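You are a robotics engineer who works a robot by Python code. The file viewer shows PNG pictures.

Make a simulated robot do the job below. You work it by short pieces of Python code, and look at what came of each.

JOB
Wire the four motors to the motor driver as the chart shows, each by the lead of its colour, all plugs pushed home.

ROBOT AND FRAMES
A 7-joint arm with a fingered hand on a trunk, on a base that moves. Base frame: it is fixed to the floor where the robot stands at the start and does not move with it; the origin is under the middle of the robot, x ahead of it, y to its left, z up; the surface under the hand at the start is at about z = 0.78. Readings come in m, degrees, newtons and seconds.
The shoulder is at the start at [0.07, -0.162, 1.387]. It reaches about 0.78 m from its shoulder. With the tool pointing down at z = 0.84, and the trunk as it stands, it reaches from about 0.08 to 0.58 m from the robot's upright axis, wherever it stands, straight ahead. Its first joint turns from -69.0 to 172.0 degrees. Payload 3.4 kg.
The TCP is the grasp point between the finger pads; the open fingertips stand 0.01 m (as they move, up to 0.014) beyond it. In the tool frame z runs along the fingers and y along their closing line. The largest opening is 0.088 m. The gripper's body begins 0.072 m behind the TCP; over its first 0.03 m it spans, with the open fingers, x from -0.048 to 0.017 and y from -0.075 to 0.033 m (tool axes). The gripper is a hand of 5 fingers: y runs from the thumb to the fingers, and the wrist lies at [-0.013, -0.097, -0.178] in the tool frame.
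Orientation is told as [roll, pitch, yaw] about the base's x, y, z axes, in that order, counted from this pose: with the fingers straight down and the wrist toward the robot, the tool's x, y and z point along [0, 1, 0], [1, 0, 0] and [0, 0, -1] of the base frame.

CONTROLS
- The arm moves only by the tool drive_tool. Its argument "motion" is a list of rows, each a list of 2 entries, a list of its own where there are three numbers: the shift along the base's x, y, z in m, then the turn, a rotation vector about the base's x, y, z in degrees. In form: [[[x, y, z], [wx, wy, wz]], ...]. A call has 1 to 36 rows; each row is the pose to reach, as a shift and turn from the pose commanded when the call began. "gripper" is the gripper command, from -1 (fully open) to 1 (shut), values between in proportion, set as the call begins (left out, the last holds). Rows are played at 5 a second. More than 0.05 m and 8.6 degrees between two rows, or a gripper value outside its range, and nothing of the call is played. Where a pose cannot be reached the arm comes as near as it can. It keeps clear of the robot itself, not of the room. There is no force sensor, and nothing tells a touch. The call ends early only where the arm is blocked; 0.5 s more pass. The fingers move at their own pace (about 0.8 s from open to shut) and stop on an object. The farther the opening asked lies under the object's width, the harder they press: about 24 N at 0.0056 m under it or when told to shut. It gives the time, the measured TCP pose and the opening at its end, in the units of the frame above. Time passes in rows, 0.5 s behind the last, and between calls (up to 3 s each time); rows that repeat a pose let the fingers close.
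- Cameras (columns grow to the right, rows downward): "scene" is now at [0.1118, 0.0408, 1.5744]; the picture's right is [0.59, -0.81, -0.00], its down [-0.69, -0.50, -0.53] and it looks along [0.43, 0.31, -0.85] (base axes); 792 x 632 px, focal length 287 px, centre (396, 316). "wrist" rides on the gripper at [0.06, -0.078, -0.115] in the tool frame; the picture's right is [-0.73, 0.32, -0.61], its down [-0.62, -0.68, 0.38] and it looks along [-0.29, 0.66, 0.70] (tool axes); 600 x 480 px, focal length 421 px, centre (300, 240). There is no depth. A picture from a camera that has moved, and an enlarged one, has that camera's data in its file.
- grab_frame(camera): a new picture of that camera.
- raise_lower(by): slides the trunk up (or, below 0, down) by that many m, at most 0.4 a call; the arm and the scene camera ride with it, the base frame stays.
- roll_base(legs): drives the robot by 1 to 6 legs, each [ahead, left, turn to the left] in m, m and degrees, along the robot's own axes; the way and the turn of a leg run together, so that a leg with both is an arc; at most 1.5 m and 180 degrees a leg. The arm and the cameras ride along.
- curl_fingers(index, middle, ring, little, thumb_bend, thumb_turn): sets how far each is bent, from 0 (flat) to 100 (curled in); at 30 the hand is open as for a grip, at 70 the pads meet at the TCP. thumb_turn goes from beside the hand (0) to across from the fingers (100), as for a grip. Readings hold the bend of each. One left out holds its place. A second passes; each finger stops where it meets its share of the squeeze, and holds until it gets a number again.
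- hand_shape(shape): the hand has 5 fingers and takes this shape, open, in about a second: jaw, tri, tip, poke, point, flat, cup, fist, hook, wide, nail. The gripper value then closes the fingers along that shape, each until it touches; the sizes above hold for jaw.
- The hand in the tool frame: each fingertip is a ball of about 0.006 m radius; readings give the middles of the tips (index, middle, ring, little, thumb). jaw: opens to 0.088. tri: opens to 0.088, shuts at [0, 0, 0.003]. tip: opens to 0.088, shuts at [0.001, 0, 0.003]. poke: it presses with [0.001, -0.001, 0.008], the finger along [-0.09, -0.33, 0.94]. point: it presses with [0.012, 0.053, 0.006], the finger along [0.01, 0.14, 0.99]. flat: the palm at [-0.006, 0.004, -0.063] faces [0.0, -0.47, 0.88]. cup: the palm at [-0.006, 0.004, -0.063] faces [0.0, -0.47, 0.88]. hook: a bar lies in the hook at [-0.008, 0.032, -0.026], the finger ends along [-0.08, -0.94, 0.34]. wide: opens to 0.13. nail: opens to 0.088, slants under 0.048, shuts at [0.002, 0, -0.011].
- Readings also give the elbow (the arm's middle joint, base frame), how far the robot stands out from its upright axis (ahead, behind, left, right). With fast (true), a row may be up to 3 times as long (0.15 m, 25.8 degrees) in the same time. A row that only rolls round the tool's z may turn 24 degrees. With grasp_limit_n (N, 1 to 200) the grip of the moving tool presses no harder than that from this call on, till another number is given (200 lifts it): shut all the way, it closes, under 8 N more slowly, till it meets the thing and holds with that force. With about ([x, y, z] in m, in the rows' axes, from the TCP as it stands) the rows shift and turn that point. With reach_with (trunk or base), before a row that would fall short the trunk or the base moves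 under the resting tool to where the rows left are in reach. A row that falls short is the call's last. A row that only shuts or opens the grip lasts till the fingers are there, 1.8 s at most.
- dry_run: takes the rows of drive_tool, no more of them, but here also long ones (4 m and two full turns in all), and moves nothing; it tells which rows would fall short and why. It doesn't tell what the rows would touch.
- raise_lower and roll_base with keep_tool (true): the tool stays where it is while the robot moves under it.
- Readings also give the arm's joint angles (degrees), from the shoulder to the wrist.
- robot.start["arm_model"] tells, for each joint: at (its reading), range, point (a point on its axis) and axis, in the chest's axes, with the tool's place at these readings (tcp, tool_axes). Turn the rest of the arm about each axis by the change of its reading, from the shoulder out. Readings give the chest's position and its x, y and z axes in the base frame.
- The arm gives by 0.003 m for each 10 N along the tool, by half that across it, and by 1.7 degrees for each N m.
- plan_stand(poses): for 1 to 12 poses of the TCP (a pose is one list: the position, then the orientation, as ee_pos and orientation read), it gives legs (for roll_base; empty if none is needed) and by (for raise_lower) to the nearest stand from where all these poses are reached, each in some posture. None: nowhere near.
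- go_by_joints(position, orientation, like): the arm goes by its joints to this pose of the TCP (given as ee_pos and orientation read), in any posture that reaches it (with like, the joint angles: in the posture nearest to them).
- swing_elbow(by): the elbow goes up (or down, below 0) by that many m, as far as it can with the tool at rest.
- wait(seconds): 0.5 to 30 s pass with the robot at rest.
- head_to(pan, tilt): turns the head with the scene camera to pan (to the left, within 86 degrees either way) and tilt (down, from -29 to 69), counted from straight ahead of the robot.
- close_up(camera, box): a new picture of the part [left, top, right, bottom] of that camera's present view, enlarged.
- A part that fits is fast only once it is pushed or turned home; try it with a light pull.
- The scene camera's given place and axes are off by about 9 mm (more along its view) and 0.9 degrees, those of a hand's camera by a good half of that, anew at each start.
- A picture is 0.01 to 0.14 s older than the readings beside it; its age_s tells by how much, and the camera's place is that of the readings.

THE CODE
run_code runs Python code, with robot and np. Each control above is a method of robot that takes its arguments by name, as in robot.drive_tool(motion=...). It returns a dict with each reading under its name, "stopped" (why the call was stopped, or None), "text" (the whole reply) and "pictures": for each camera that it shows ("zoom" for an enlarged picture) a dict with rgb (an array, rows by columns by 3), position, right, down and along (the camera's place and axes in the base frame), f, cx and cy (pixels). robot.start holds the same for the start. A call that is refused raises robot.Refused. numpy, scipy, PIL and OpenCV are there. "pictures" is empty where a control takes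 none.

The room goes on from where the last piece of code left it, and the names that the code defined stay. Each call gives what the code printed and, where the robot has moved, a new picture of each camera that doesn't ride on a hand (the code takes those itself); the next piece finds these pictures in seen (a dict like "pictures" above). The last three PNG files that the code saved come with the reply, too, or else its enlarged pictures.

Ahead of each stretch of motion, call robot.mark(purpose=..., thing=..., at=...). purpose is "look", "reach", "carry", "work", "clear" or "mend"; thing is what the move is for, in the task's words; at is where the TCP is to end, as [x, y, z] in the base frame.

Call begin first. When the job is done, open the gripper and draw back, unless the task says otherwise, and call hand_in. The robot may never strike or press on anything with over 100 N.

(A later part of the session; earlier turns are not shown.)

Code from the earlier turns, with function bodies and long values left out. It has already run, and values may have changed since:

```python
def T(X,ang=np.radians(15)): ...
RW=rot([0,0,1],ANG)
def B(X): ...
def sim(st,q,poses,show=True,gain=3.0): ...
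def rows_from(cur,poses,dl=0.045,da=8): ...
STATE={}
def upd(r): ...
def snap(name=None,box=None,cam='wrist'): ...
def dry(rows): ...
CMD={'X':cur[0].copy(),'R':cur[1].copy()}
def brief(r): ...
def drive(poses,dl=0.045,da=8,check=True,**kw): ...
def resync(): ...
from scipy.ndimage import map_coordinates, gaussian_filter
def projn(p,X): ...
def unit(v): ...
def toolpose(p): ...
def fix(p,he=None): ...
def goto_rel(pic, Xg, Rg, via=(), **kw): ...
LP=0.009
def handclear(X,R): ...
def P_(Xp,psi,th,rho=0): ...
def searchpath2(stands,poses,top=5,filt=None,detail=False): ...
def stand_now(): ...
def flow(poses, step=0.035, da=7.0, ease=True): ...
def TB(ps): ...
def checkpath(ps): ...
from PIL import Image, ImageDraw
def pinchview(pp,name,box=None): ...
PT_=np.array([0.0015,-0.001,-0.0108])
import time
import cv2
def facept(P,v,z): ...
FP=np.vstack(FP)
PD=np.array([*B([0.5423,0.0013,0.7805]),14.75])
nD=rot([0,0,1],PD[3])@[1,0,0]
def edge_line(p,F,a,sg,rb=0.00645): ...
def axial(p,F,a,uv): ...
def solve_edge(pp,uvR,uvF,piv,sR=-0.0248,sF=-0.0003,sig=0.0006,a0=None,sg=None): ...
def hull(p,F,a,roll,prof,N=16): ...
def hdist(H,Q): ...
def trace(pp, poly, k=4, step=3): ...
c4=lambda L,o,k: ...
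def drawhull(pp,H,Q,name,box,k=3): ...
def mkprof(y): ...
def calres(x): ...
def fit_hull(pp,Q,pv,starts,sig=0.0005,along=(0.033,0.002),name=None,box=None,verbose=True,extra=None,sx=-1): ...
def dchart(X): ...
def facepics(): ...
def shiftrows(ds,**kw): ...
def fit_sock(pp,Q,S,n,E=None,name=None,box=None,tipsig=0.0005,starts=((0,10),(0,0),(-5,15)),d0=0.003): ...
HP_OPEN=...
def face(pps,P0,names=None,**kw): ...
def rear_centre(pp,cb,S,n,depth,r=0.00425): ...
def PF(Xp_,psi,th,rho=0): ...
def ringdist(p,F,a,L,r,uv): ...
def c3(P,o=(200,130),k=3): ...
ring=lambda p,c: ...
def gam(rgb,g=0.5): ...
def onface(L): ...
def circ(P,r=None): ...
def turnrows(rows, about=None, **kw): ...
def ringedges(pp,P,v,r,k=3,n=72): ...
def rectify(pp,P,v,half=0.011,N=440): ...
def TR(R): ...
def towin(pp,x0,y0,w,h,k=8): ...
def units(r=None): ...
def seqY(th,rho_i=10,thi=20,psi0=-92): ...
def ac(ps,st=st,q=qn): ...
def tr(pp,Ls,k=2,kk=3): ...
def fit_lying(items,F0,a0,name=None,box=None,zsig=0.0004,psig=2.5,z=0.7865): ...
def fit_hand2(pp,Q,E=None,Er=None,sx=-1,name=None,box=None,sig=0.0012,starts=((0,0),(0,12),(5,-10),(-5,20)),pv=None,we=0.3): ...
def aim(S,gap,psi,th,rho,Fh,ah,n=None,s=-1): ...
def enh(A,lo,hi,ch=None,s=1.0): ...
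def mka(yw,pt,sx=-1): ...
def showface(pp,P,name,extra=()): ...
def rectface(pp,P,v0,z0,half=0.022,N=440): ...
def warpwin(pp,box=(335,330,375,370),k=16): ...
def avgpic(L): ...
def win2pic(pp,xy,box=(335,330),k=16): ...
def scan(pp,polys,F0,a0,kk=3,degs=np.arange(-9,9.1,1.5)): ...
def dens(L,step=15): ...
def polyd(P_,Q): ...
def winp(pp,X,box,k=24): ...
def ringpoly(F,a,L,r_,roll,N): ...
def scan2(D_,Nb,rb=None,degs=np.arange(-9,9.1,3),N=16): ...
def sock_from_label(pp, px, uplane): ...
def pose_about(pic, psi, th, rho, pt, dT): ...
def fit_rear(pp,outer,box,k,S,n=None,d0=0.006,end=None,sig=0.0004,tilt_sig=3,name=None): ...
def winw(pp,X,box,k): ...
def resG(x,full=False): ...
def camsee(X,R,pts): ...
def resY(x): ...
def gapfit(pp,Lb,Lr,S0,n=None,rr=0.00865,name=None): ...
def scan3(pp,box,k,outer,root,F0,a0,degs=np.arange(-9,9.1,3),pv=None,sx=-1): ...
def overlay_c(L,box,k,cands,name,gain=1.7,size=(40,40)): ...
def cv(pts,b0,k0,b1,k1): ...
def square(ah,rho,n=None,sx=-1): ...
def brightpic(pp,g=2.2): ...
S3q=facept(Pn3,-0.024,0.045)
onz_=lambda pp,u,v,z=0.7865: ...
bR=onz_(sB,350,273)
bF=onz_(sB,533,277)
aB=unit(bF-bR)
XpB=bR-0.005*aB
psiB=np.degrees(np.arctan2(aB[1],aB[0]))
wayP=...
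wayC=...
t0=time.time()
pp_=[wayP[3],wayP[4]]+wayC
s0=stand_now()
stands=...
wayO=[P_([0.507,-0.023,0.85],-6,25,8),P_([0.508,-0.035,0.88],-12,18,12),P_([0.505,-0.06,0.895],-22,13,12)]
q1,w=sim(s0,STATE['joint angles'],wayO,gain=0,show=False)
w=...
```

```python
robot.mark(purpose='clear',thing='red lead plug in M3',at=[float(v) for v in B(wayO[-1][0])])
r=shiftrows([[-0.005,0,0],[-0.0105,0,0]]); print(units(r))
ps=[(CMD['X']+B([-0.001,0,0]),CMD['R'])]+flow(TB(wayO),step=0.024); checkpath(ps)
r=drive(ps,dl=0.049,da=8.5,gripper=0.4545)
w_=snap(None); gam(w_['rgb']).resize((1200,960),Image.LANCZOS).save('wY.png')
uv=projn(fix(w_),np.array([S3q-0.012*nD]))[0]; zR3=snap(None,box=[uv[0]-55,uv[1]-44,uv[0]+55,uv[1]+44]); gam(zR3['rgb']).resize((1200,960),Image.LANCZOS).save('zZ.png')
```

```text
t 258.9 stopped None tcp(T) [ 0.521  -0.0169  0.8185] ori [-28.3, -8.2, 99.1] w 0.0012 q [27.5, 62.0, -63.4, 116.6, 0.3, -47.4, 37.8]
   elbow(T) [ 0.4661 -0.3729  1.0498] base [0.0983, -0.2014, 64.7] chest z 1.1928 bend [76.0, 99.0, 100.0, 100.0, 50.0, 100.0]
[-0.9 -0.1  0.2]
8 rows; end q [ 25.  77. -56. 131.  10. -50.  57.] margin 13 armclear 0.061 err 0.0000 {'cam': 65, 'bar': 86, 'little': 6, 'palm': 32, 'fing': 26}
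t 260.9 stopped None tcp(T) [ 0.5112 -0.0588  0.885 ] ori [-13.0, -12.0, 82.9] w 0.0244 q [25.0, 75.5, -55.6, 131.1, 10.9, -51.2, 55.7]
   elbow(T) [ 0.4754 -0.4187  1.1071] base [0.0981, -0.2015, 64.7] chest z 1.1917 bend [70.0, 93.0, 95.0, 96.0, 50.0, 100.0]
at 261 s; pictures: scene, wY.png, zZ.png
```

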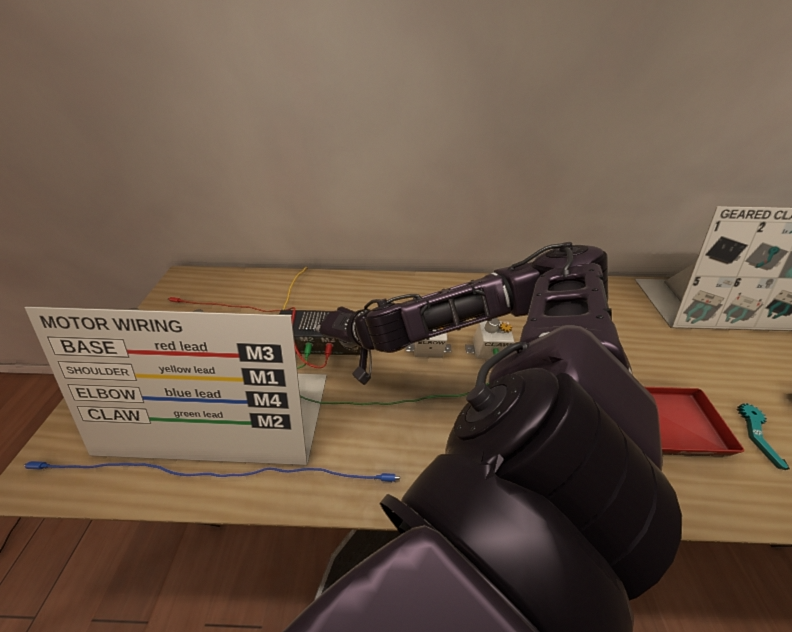

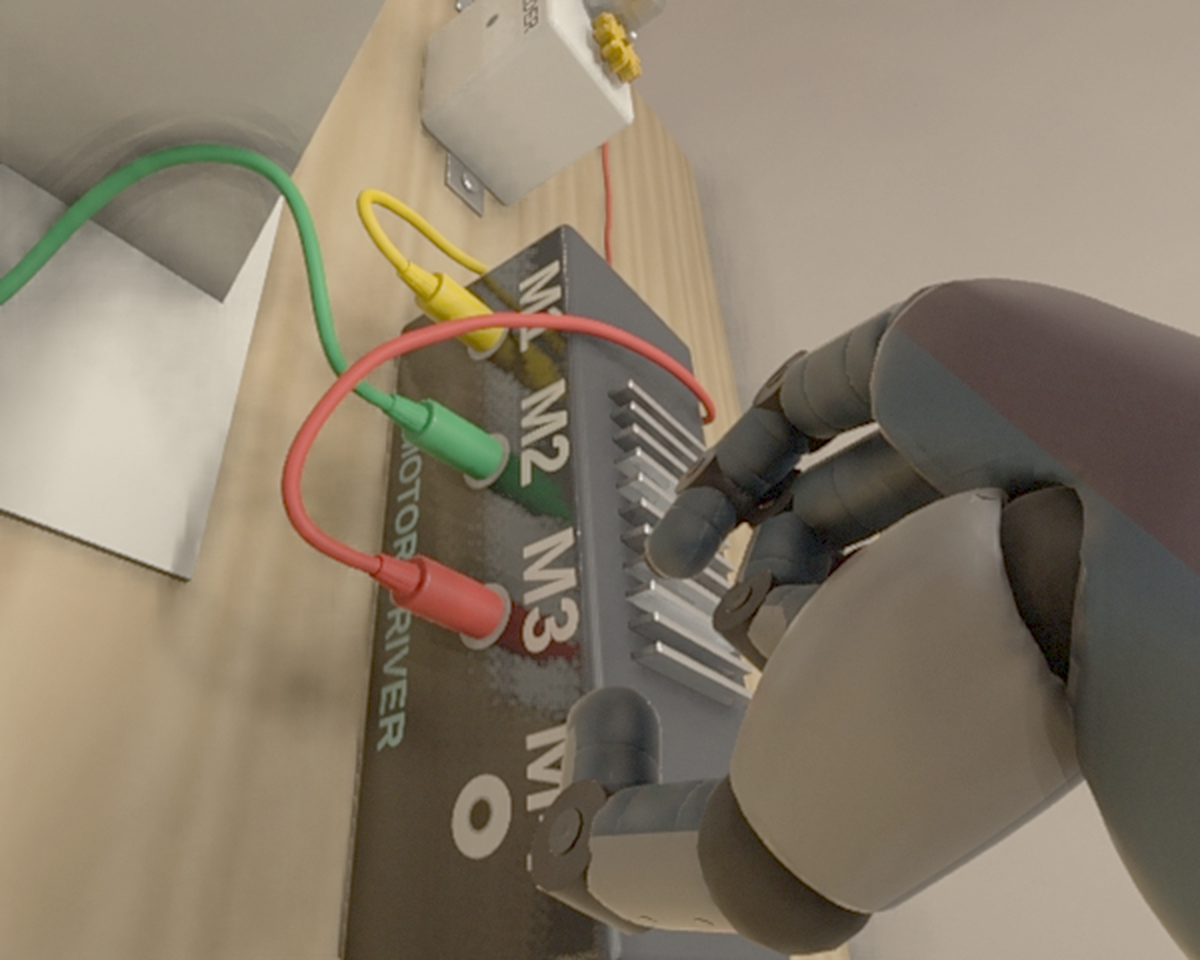

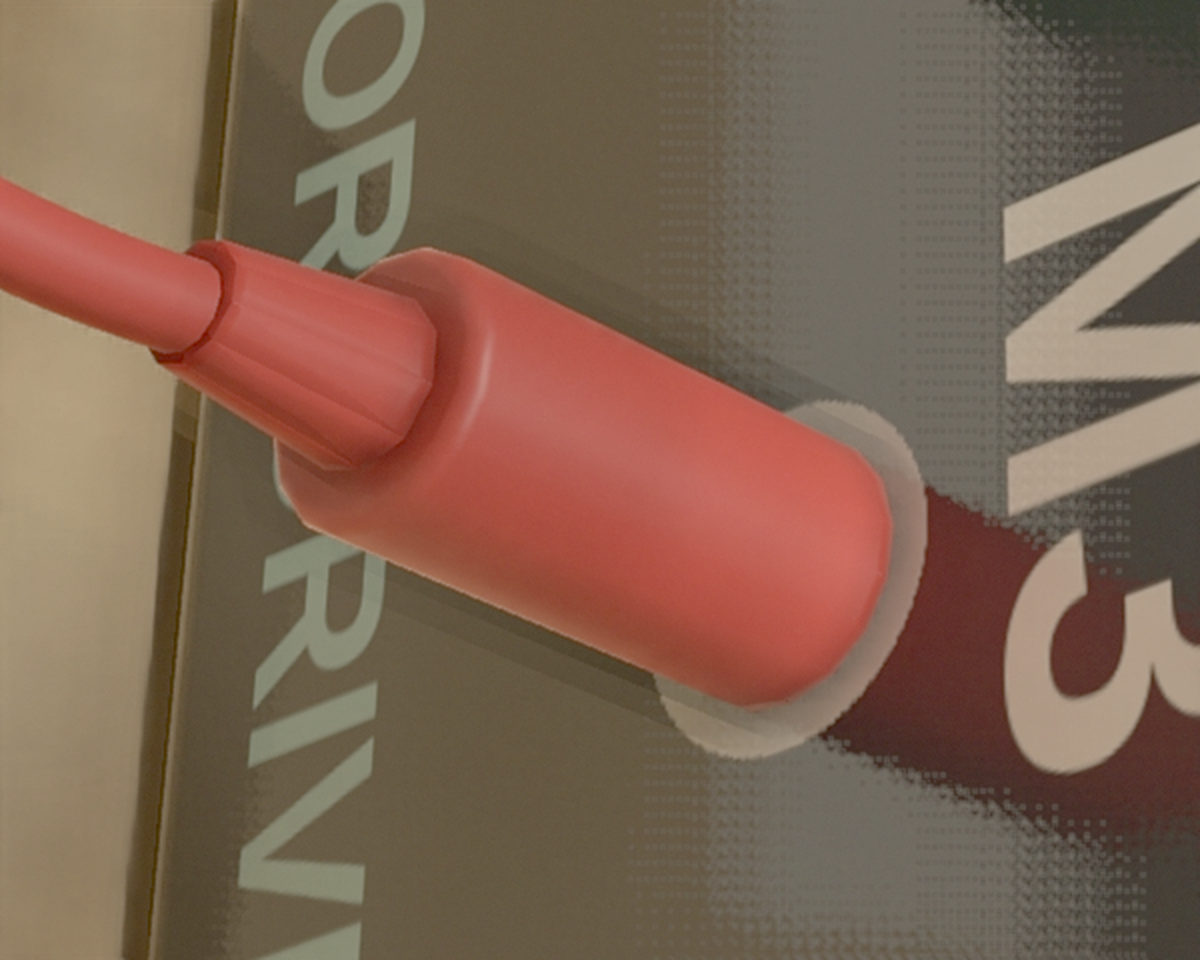

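```python
gapfit(zR3,[[(365,272),(385,257),(428,247),(460,256)],[(475,264),(780,410)],[(795,417),(858,452),(882,480),(892,525),(884,575),(864,630),(830,673),(790,700),(745,707)],[(730,703),(660,672)],[(645,666),(400,565)],[(312,528),(298,518),(281,482),(276,445)]],
 [[(795,407),(825,400),(860,405),(895,428),(918,465),(926,510),(923,565),(907,620),(880,675),(845,720),(800,750),(750,759),(705,748),(672,720),(657,680)]],facept(PD,-0.024,0.045))
fpv=[snap(None,box=b_) for b_ in ([165,200,290,300],[160,290,285,390],[190,350,315,450],[230,175,330,255],[230,255,330,335])]
Pv=face(fpv[:3],PD,None,hand=HP_OPEN); print(T(facept(Pv,-0.072,0.045)))
def addcont(pp,P,v0,z0,hv,hz,res=0.00005):
    p=fix(pp); gv=np.arange(v0+hv,v0-hv,-res); gz=np.arange(z0+hz,z0-hz,-res)
    X=facept(P,gv[None,:]+0*gz[:,None],gz[:,None]+0*gv[None,:]); uv=projn(p,X.reshape(-1,3)).reshape(len(gz),len(gv),2).astype(np.float32)
    G=gaussian_filter(cv2.remap(pp['rgb'][...,1].astype(np.float32),uv[...,0]-0.5,uv[...,1]-0.5,cv2.INTER_CUBIC),2); lo,hi=np.percentile(G,[25,92]); m=(G>(lo+hi)/2).astype(np.uint8)
    gy,gx=np.gradient(gaussian_filter(G,3)); out=[]
    for c in cv2.findContours(m,cv2.RETR_LIST,cv2.CHAIN_APPROX_NONE)[0]:
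        if len(c)<100: continue
        for x,y in c[::16,0]:
            if 3<x<len(gv)-4 and 3<y<len(gz)-4: n_=unit(np.array([gx[y,x],gy[y,x]])); out.append([gv[x],gz[y],n_[0],n_[1]])
    return np.array(out),Image.fromarray(m*255)
c1,m1=addcont(fpv[1],Pv,-0.0365,0.013,0.0135,0.0062); c2,m2=addcont(fpv[4],Pv,-0.024,0.0665,0.0165,0.009)
W_=Image.new('L',(1300,400)); W_.paste(m1,(0,0)); W_.paste(m2,(600,0)); W_.save('e1.png'); print(len(c1),len(c2),FP[:,0][FP[:,1]<0.02].min())
print(FP[(FP[:,1]>0.053)][:3])
```

```text
cost 81.0 face offset [-0.2  0.3 -0.1] gap mm -0.15 tilt [-0.6 -0. ]
face [0.5425 0.0018 0.7799] 14.68 n [229, 83, 48] med 0.38 sd mm [0.02 0.03 0.03]
[ 0.5421 -0.0702  0.8249]
169 232 -0.0227126349568367
[[ 0.0742  0.0534 -0.9659  0.2588]
 [ 0.0731  0.0536 -0.9914  0.1305]
 [ 0.072   0.0537 -1.      0.    ]]
at 261 s; pictures: e1.png
```

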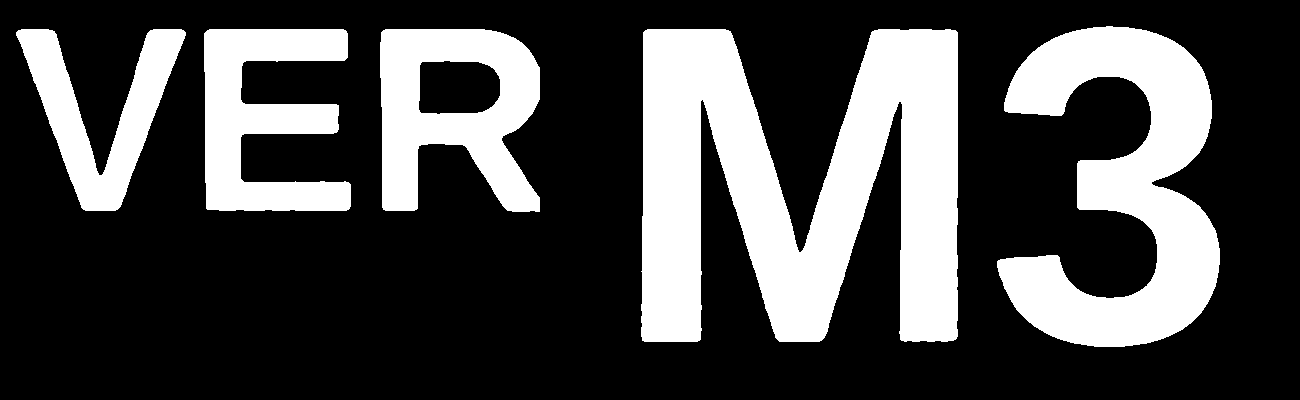

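```python
cc=np.vstack([c1,c2]); cc=np.c_[cc[:,:2],-cc[:,3],cc[:,2]]; FP0=FP.copy(); FP=np.vstack([FP,cc])
print(face(fpv[:3],PD,None,hand=HP_OPEN))
robot.mark(purpose='reach',thing='blue lead, right plug',at=[float(v) for v in B(wayP[-1][0])])
r=upd(robot.raise_lower(by=0.225,keep_tool=True)); brief(r); resync()
wayP=[P_([0.43,-0.10,0.875],-45,13,5),P_([0.33,-0.145,0.845],-78,12,0),P_([XpB[0],XpB[1],0.825],psiB,12,0),P_([XpB[0],XpB[1],0.7865],psiB,12,0)]
print(dry(rows_from((CMD['X'],CMD['R']),TB(wayP+wayC),0.3,40)))
```

```text
face [0.5425 0.0017 0.78  ] 14.67 n [366, 317, 109] med 0.43 sd mm [0.02 0.02 0.03]
[ 0.5235  0.1421  0.78   14.6699]
t 264.6 stopped None tcp(T) [ 0.5109 -0.0599  0.8831] ori [-13.0, -12.0, 83.0] w 0.0244 q [9.2, 48.3, -56.0, 86.9, -27.4, -27.1, 71.8]
   elbow(T) [ 0.4093 -0.3711  1.1993] base [0.0981, -0.2015, 64.7] chest z 1.417 bend [70.0, 93.0, 95.0, 96.0, 50.0, 100.0]
every row is in reach
at 265 s; pictures: scene
```

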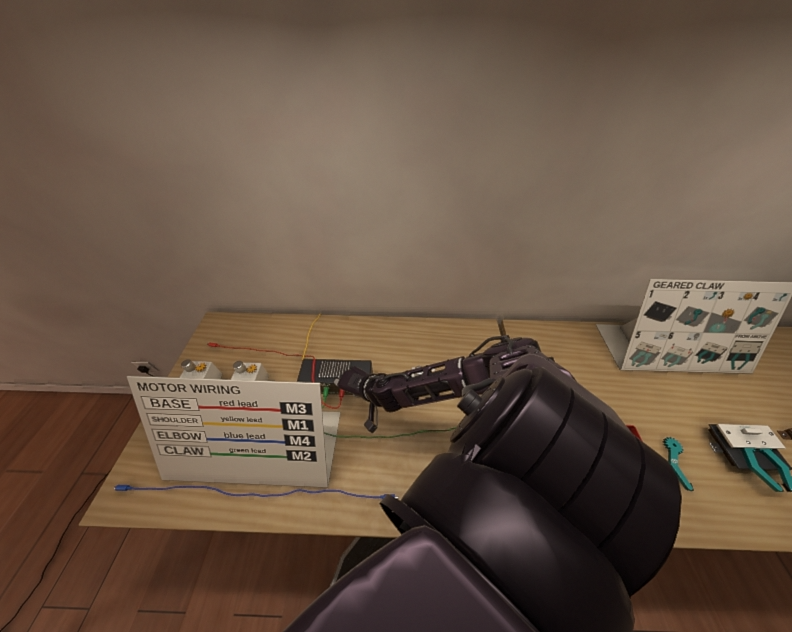

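```python
ps=flow(TB(wayP[:3])); checkpath(ps)
r=drive(ps,dl=0.049,da=8.5)
w_=snap(None); uv=projn(fix(w_),np.array([B(bR+0.008*aB)]))[0]; print(uv)
bA=snap(None,box=[uv[0]-55,uv[1]-44,uv[0]+55,uv[1]+44]); gam(bA['rgb']).resize((1200,960),Image.LANCZOS).save('bA.png')
```

```text
14 rows; end q [-19.  11. -40.  88. -41. -81.  98.] margin 0 armclear 0.078 err 0.0141 {'cam': 74, 'bar': 94, 'little': 56, 'palm': 71, 'fing': 44}
t 268.5 stopped None tcp(T) [ 0.2756 -0.1498  0.8172] ori [-11.8, 0.1, 15.7] w 0.0244 q [-23.2, 2.8, -28.7, 87.6, -49.4, -74.9, 90.5]
   elbow(T) [ 0.1463 -0.3507  1.1253] base [0.0981, -0.2015, 64.7] chest z 1.4188 bend [70.0, 93.0, 95.0, 96.0, 50.0, 100.0]
[264.7087 357.2684]
at 269 s; pictures: scene, bA.png
```

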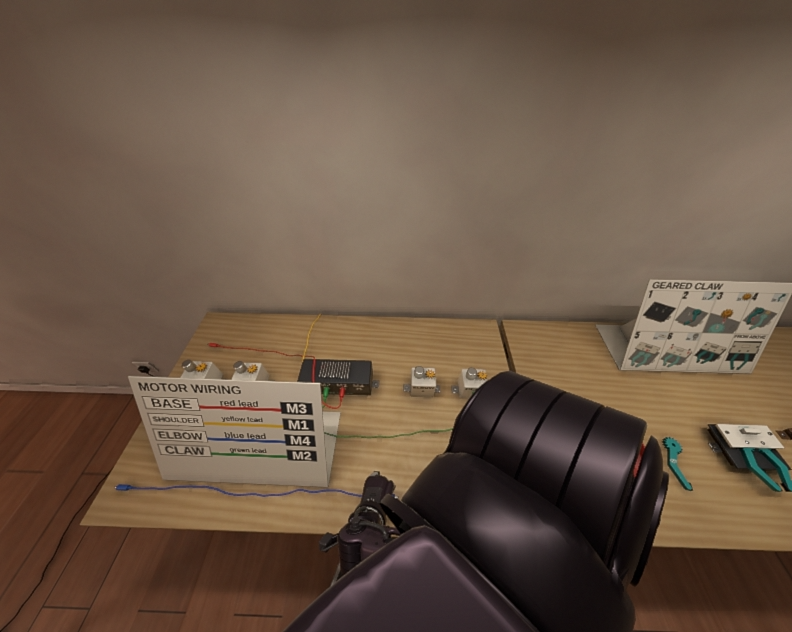

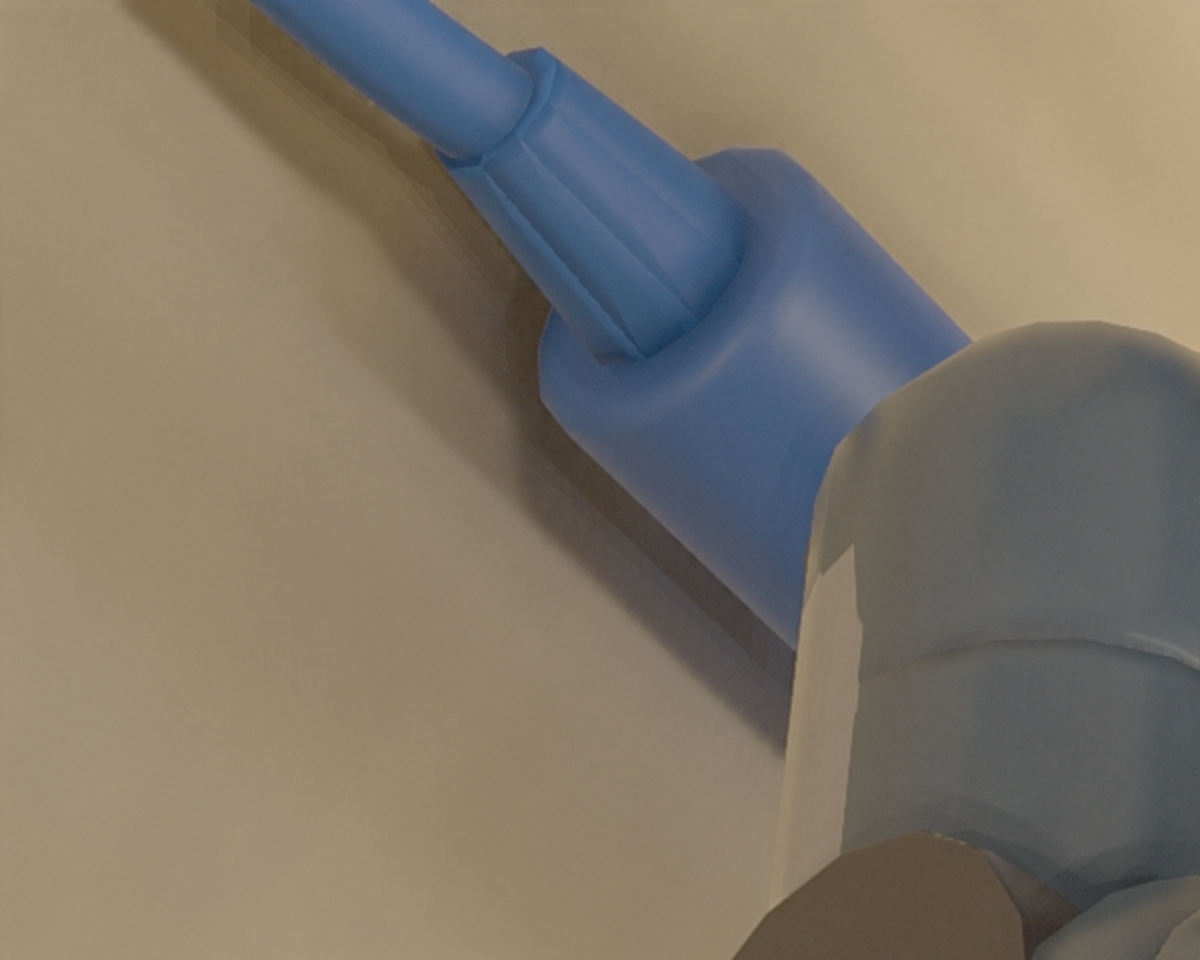

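```python
Q=tr(bA,[[(700,159),(730,148),(777,149),(797,162)],[(805,171),(965,338)],[(550,310),(538,348),(540,397),(566,430)],[(580,443),(790,643)]],kk=4)
E=np.array([(508,55),(542,47),(557,62),(548,100),(520,138),(480,166),(448,170),(437,152)])/2
Fb,ab=fit_lying([(bA,Q,E)],B(bF),B(aB),'fA.png')
Xp=T(Fb-0.031*ab); Xp[2]=0.7868; psi_=np.degrees(np.arctan2(T(ab)[1],T(ab)[0])); print(Xp,psi_)
assert np.linalg.norm(Xp-XpB)<0.012 and abs(psi_-psiB)<5
psi_=0.5*(psi_+psiB)
tgt=TB([P_(Xp,psi_,12,0)])[0]; via=TB([P_(Xp+[0,0,0.02],psi_,12,0),P_(Xp+[0,0,0.006],psi_,12,0)])
r=goto_rel(bA,*tgt,via=via,dl=0.03)
bB=snap(None,box=[270,250,400,354]); pinchview(bB,'rB.png')
Xt,Rt=toolpose(bB); print('pinch at',T(Xt+Rt@PT_),'want',Xp)
```

```text
cost 5.0 F [ 0.2806 -0.184   0.7864] rear [ 0.2807 -0.158   0.7866] psi -90.2 pitch -0.4
[ 0.2807 -0.153   0.7868] -90.19409177764412
t 269.5 stopped None tcp(T) [ 0.2807 -0.1556  0.7752] ori [-12.3, 0.0, 15.2] w 0.0248 q [-19.3, 2.0, -27.8, 74.6, -50.5, -68.8, 97.2]
   elbow(T) [ 0.1576 -0.3322  1.1199] base [0.0981, -0.2015, 64.7] chest z 1.4189 bend [70.0, 93.0, 95.0, 96.0, 50.0, 100.0]
pinch at [ 0.2802 -0.1524  0.7859] want [ 0.2807 -0.153   0.7868]
at 269 s; pictures: scene, fA.png, rB.png
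```

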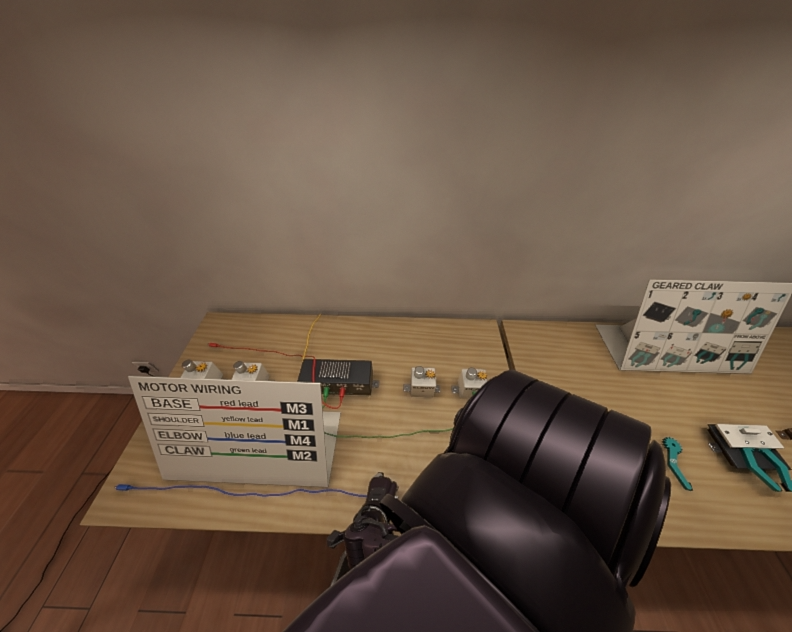

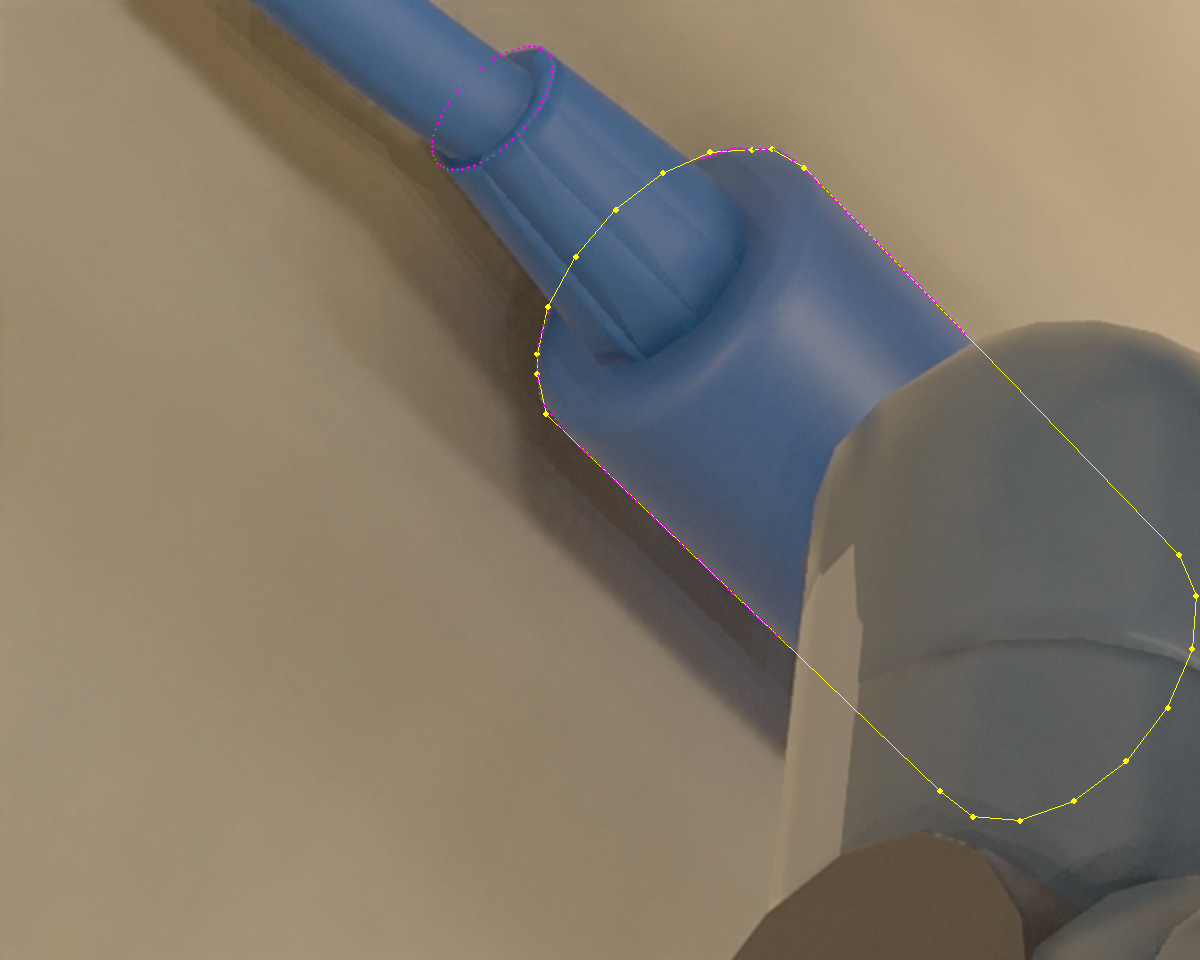

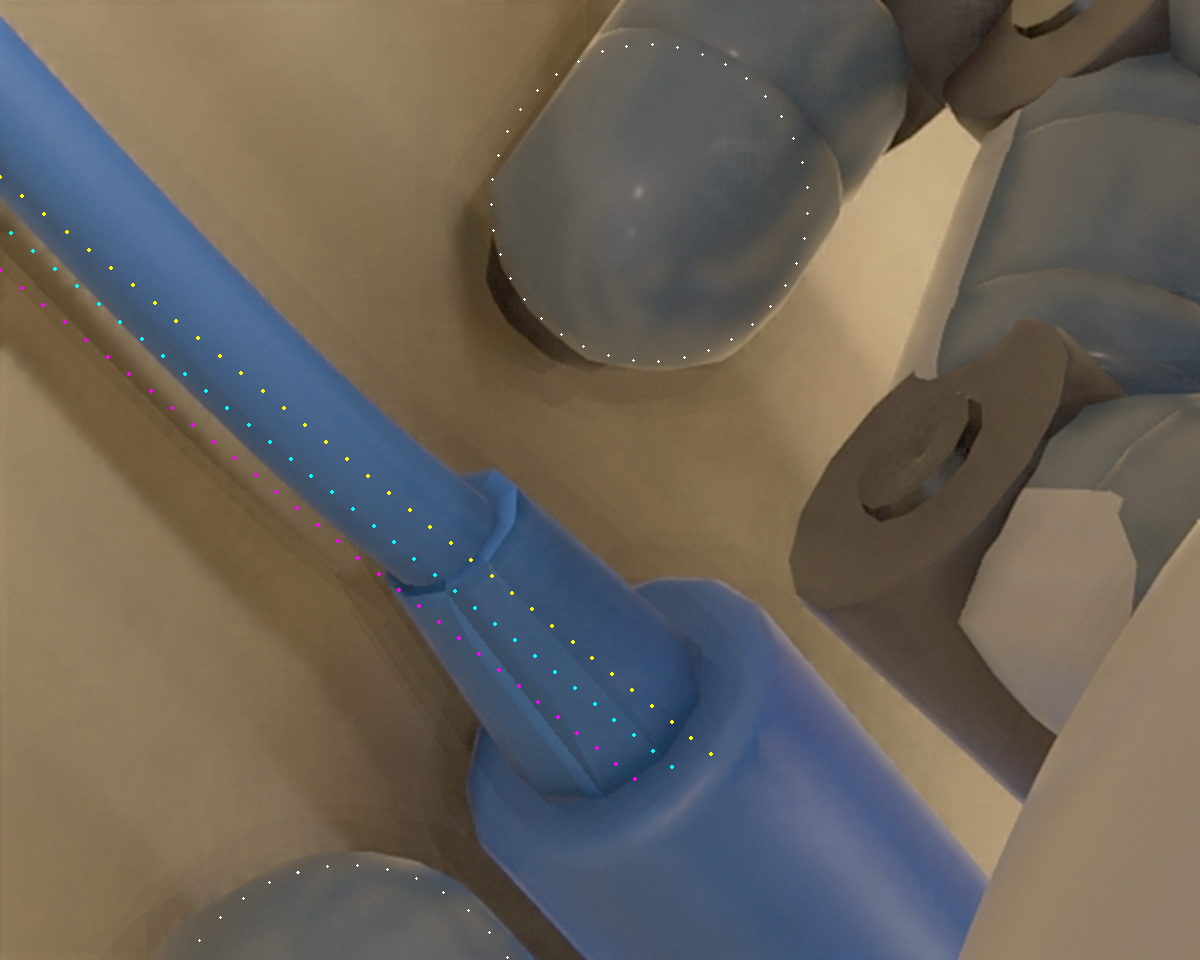

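```python
r=shiftrows([[0,0,-0.0007]]*6,gripper=1,grasp_limit_n=5); print(r['fingertips'])
bC=snap(None,box=[280,270,400,366]); gam(bC['rgb']).resize((1200,960),Image.LANCZOS).save('rC.png')
assert r['gripper_width']<0.009
robot.mark(purpose='carry',thing='blue lead plug to driver socket M4',at=[float(v) for v in B(wayC[-2][0])])
r=shiftrows([[0,0,0.008*k] for k in range(1,5)]); print(r['fingertips']); snap(None)
bD=snap(None,box=[280,270,400,366]); gam(bD['rgb']).resize((1200,960),Image.LANCZOS).save('rD.png')
```

```text
t 271.2 stopped None tcp(T) [ 0.2812 -0.1554  0.7751] ori [-12.3, 0.1, 15.2] w 0.0028 q [-19.3, 2.0, -27.7, 74.6, -50.4, -68.7, 97.1]
   elbow(T) [ 0.1576 -0.3322  1.1199] base [0.0981, -0.2015, 64.7] chest z 1.4188 bend [75.0, 95.0, 97.0, 98.0, 50.0, 100.0]
[[0.0036, 0.0051, -0.0106], [-0.0066, -0.0025, -0.0424], [-0.0207, -0.0061, -0.0489], [-0.0296, -0.0071, -0.0538], [0.0015, -0.0087, -0.0118]]
t 272.4 stopped None tcp(T) [ 0.2801 -0.1567  0.8075] ori [-12.1, 0.1, 15.2] w 0.0012 q [-23.1, 2.9, -27.3, 85.4, -49.3, -73.2, 91.2]
   elbow(T) [ 0.1506 -0.3518  1.1233] base [0.0981, -0.2015, 64.7] chest z 1.4188 bend [75.0, 98.0, 99.0, 100.0, 50.0, 100.0]
[[0.003, 0.0053, -0.0097], [-0.0075, -0.0032, -0.0459], [-0.021, -0.0054, -0.0516], [-0.0313, -0.0058, -0.0564], [0.0023, -0.01, -0.0112]]
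at 272 s; pictures: scene, rC.png, rD.png
```

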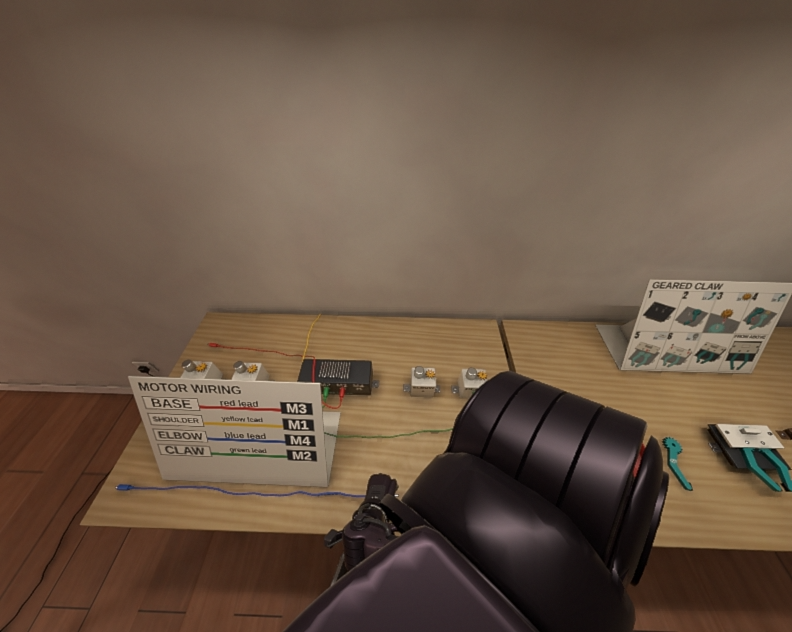

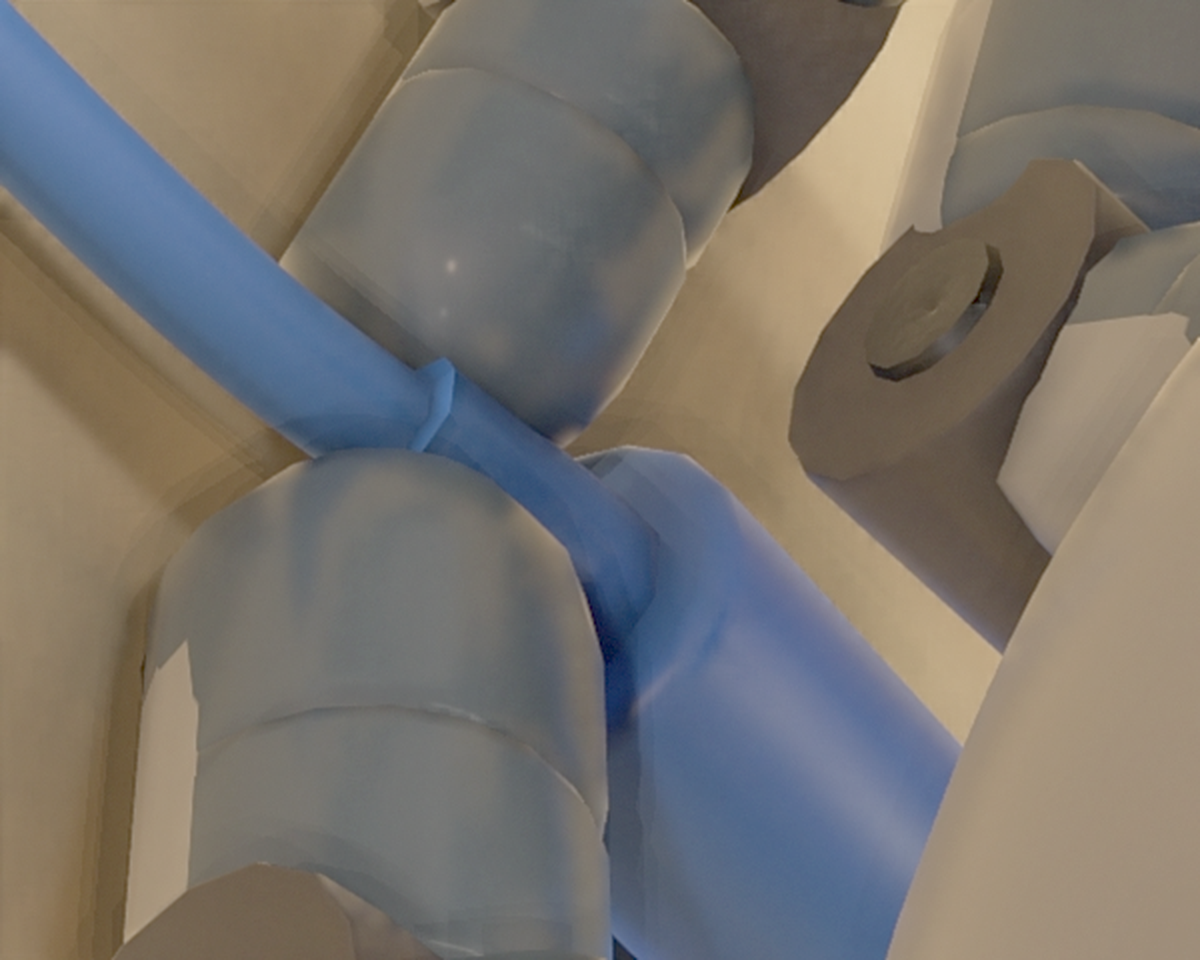

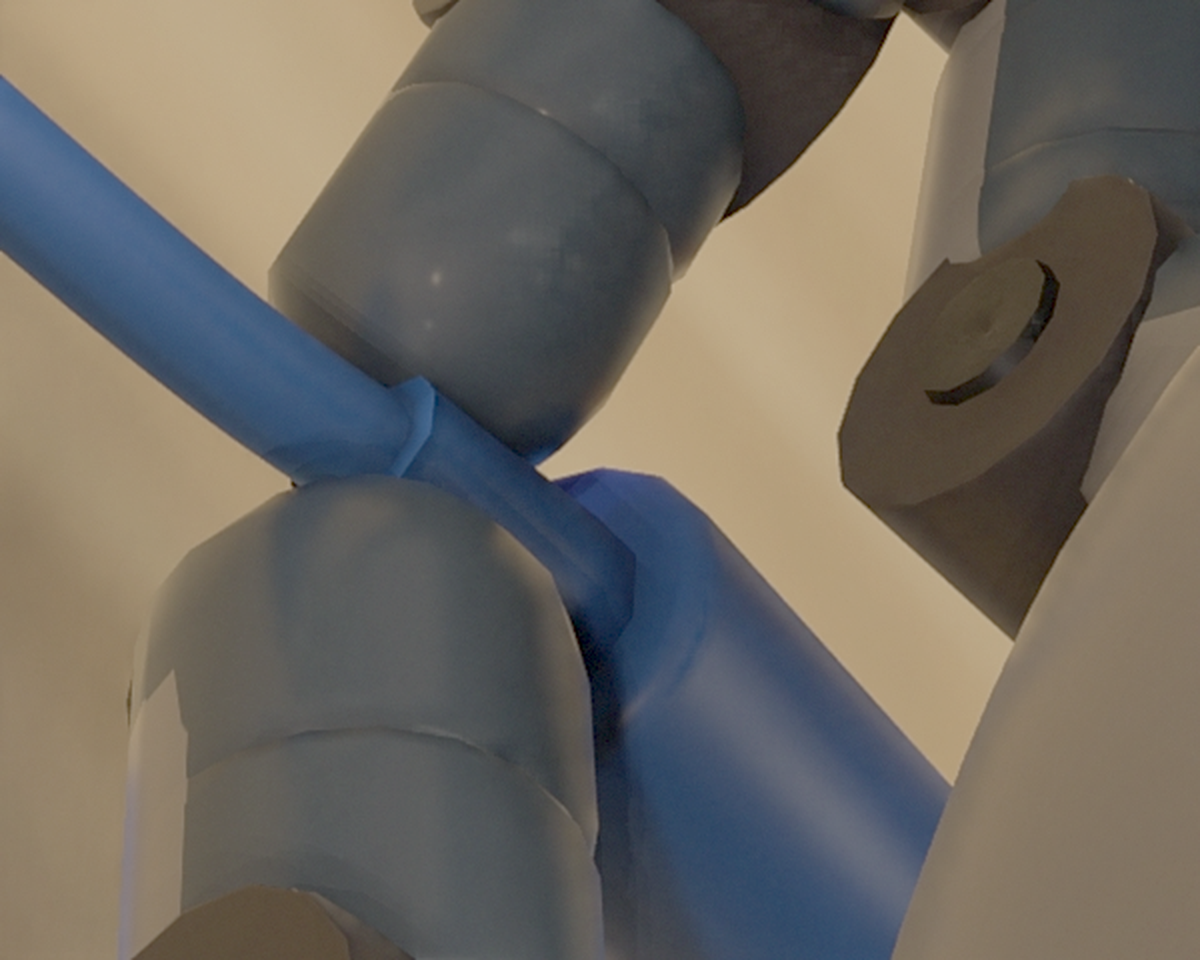

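```python
R_=scan3(bD,(280,270),10,[(555,481),(602,468),(660,476),(707,512),(948,783)],[(635,557),(633,618),(610,648)],np.array([-0.029,-0.004,-0.005]),mka(0,10),degs=np.arange(-6,6.1,2))
```

```text
-6.0 cost 21.5 yaw/pitch [ 0.1 11.3] rb 4.05 tip [-38.   -2.6  -2.4] off [-0.  -0.3 -0.1] along 32.4
 -4.0 cost 14.5 yaw/pitch [ 1.4 12.8] rb 3.85 tip [-38.2  -1.4  -1. ] off [ 0.  -0.1  0.1] along 33.0
 -2.0 cost 10.3 yaw/pitch [ 2.8 14.2] rb 3.68 tip [-38.4  -0.2   0.3] off [0.1 0.1 0.3] along 33.5
  0.0 cost 8.4 yaw/pitch [ 4.2 15.7] rb 3.52 tip [-38.6   1.1   1.7] off [0.1 0.3 0.5] along 34.2
  2.0 cost 8.5 yaw/pitch [ 5.6 17.1] rb 3.38 tip [-38.8   2.4   3.1] off [0.2 0.5 0.6] along 34.9
  4.0 cost 11.8 yaw/pitch [ 6.9 18.5] rb 3.25 tip [-39.1   3.8   4.7] off [0.4 0.8 0.9] along 35.9
  6.0 cost 23.8 yaw/pitch [ 8.3 19.9] rb 3.11 tip [-39.7   5.5   6.6] off [0.7 1.2 1.3] along 37.3
at 272 s; pictures: none, as the robot has not moved
```

```python
ah=mka(2,13); Fh=np.array([-0.0383,-0.001,-0.0006])-LP*ah
S4_=facept(Pv,-0.072,0.045)
psi,th=square(ah,6); print(psi,th)
Xg,Rg=aim(S4_,0.010,psi-2,th,6,Fh,ah)
way=[P_([0.315,-0.17,0.835],-75,12,1),P_([0.385,-0.18,0.838],-45,12,3),P_([0.445,-0.125,0.832],-18,12,5),P_([0.475,-0.08,0.827],psi-4,th,6),(T(Xg),RW.T@Rg)]
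ps=flow(TB(way),step=0.03,da=6.5); checkpath(ps)
r=drive(ps,dl=0.049,da=8.5); print(r['fingertips']); snap(None)
w_=snap(None); showface(w_,Pv,'f0.png')
rs=[snap(None,box=[305,305,395,377]) for _ in range(6)]; overlay_c(rs,(305,305),16,[(Fh,ah)],'e1.png',size=(80,70),gain=2)
```

```text
-2.2610210724970217 12.797768682767444
18 rows; end q [ 12.  41. -58.  64. -28.  -2.  59.] margin 9 armclear 0.073 err 0.0000 {'cam': 113, 'bar': 124, 'little': 17, 'palm': 33, 'fing': 38}
t 277.2 stopped None tcp(T) [ 0.4967 -0.0627  0.8179] ori [-12.7, -6.2, 100.6] w 0.0007 q [12.8, 41.1, -58.7, 66.0, -22.8, -4.0, 54.6]
   elbow(T) [ 0.3973 -0.3371  1.18  ] base [0.0981, -0.2015, 64.7] chest z 1.4176 bend [75.0, 97.0, 99.0, 100.0, 50.0, 100.0]
[[0.003, 0.0053, -0.0097], [-0.0066, -0.0025, -0.0451], [-0.021, -0.0054, -0.0516], [-0.0313, -0.0058, -0.0564], [0.0023, -0.01, -0.0112]]
at 277 s; pictures: scene, f0.png, e1.png
```

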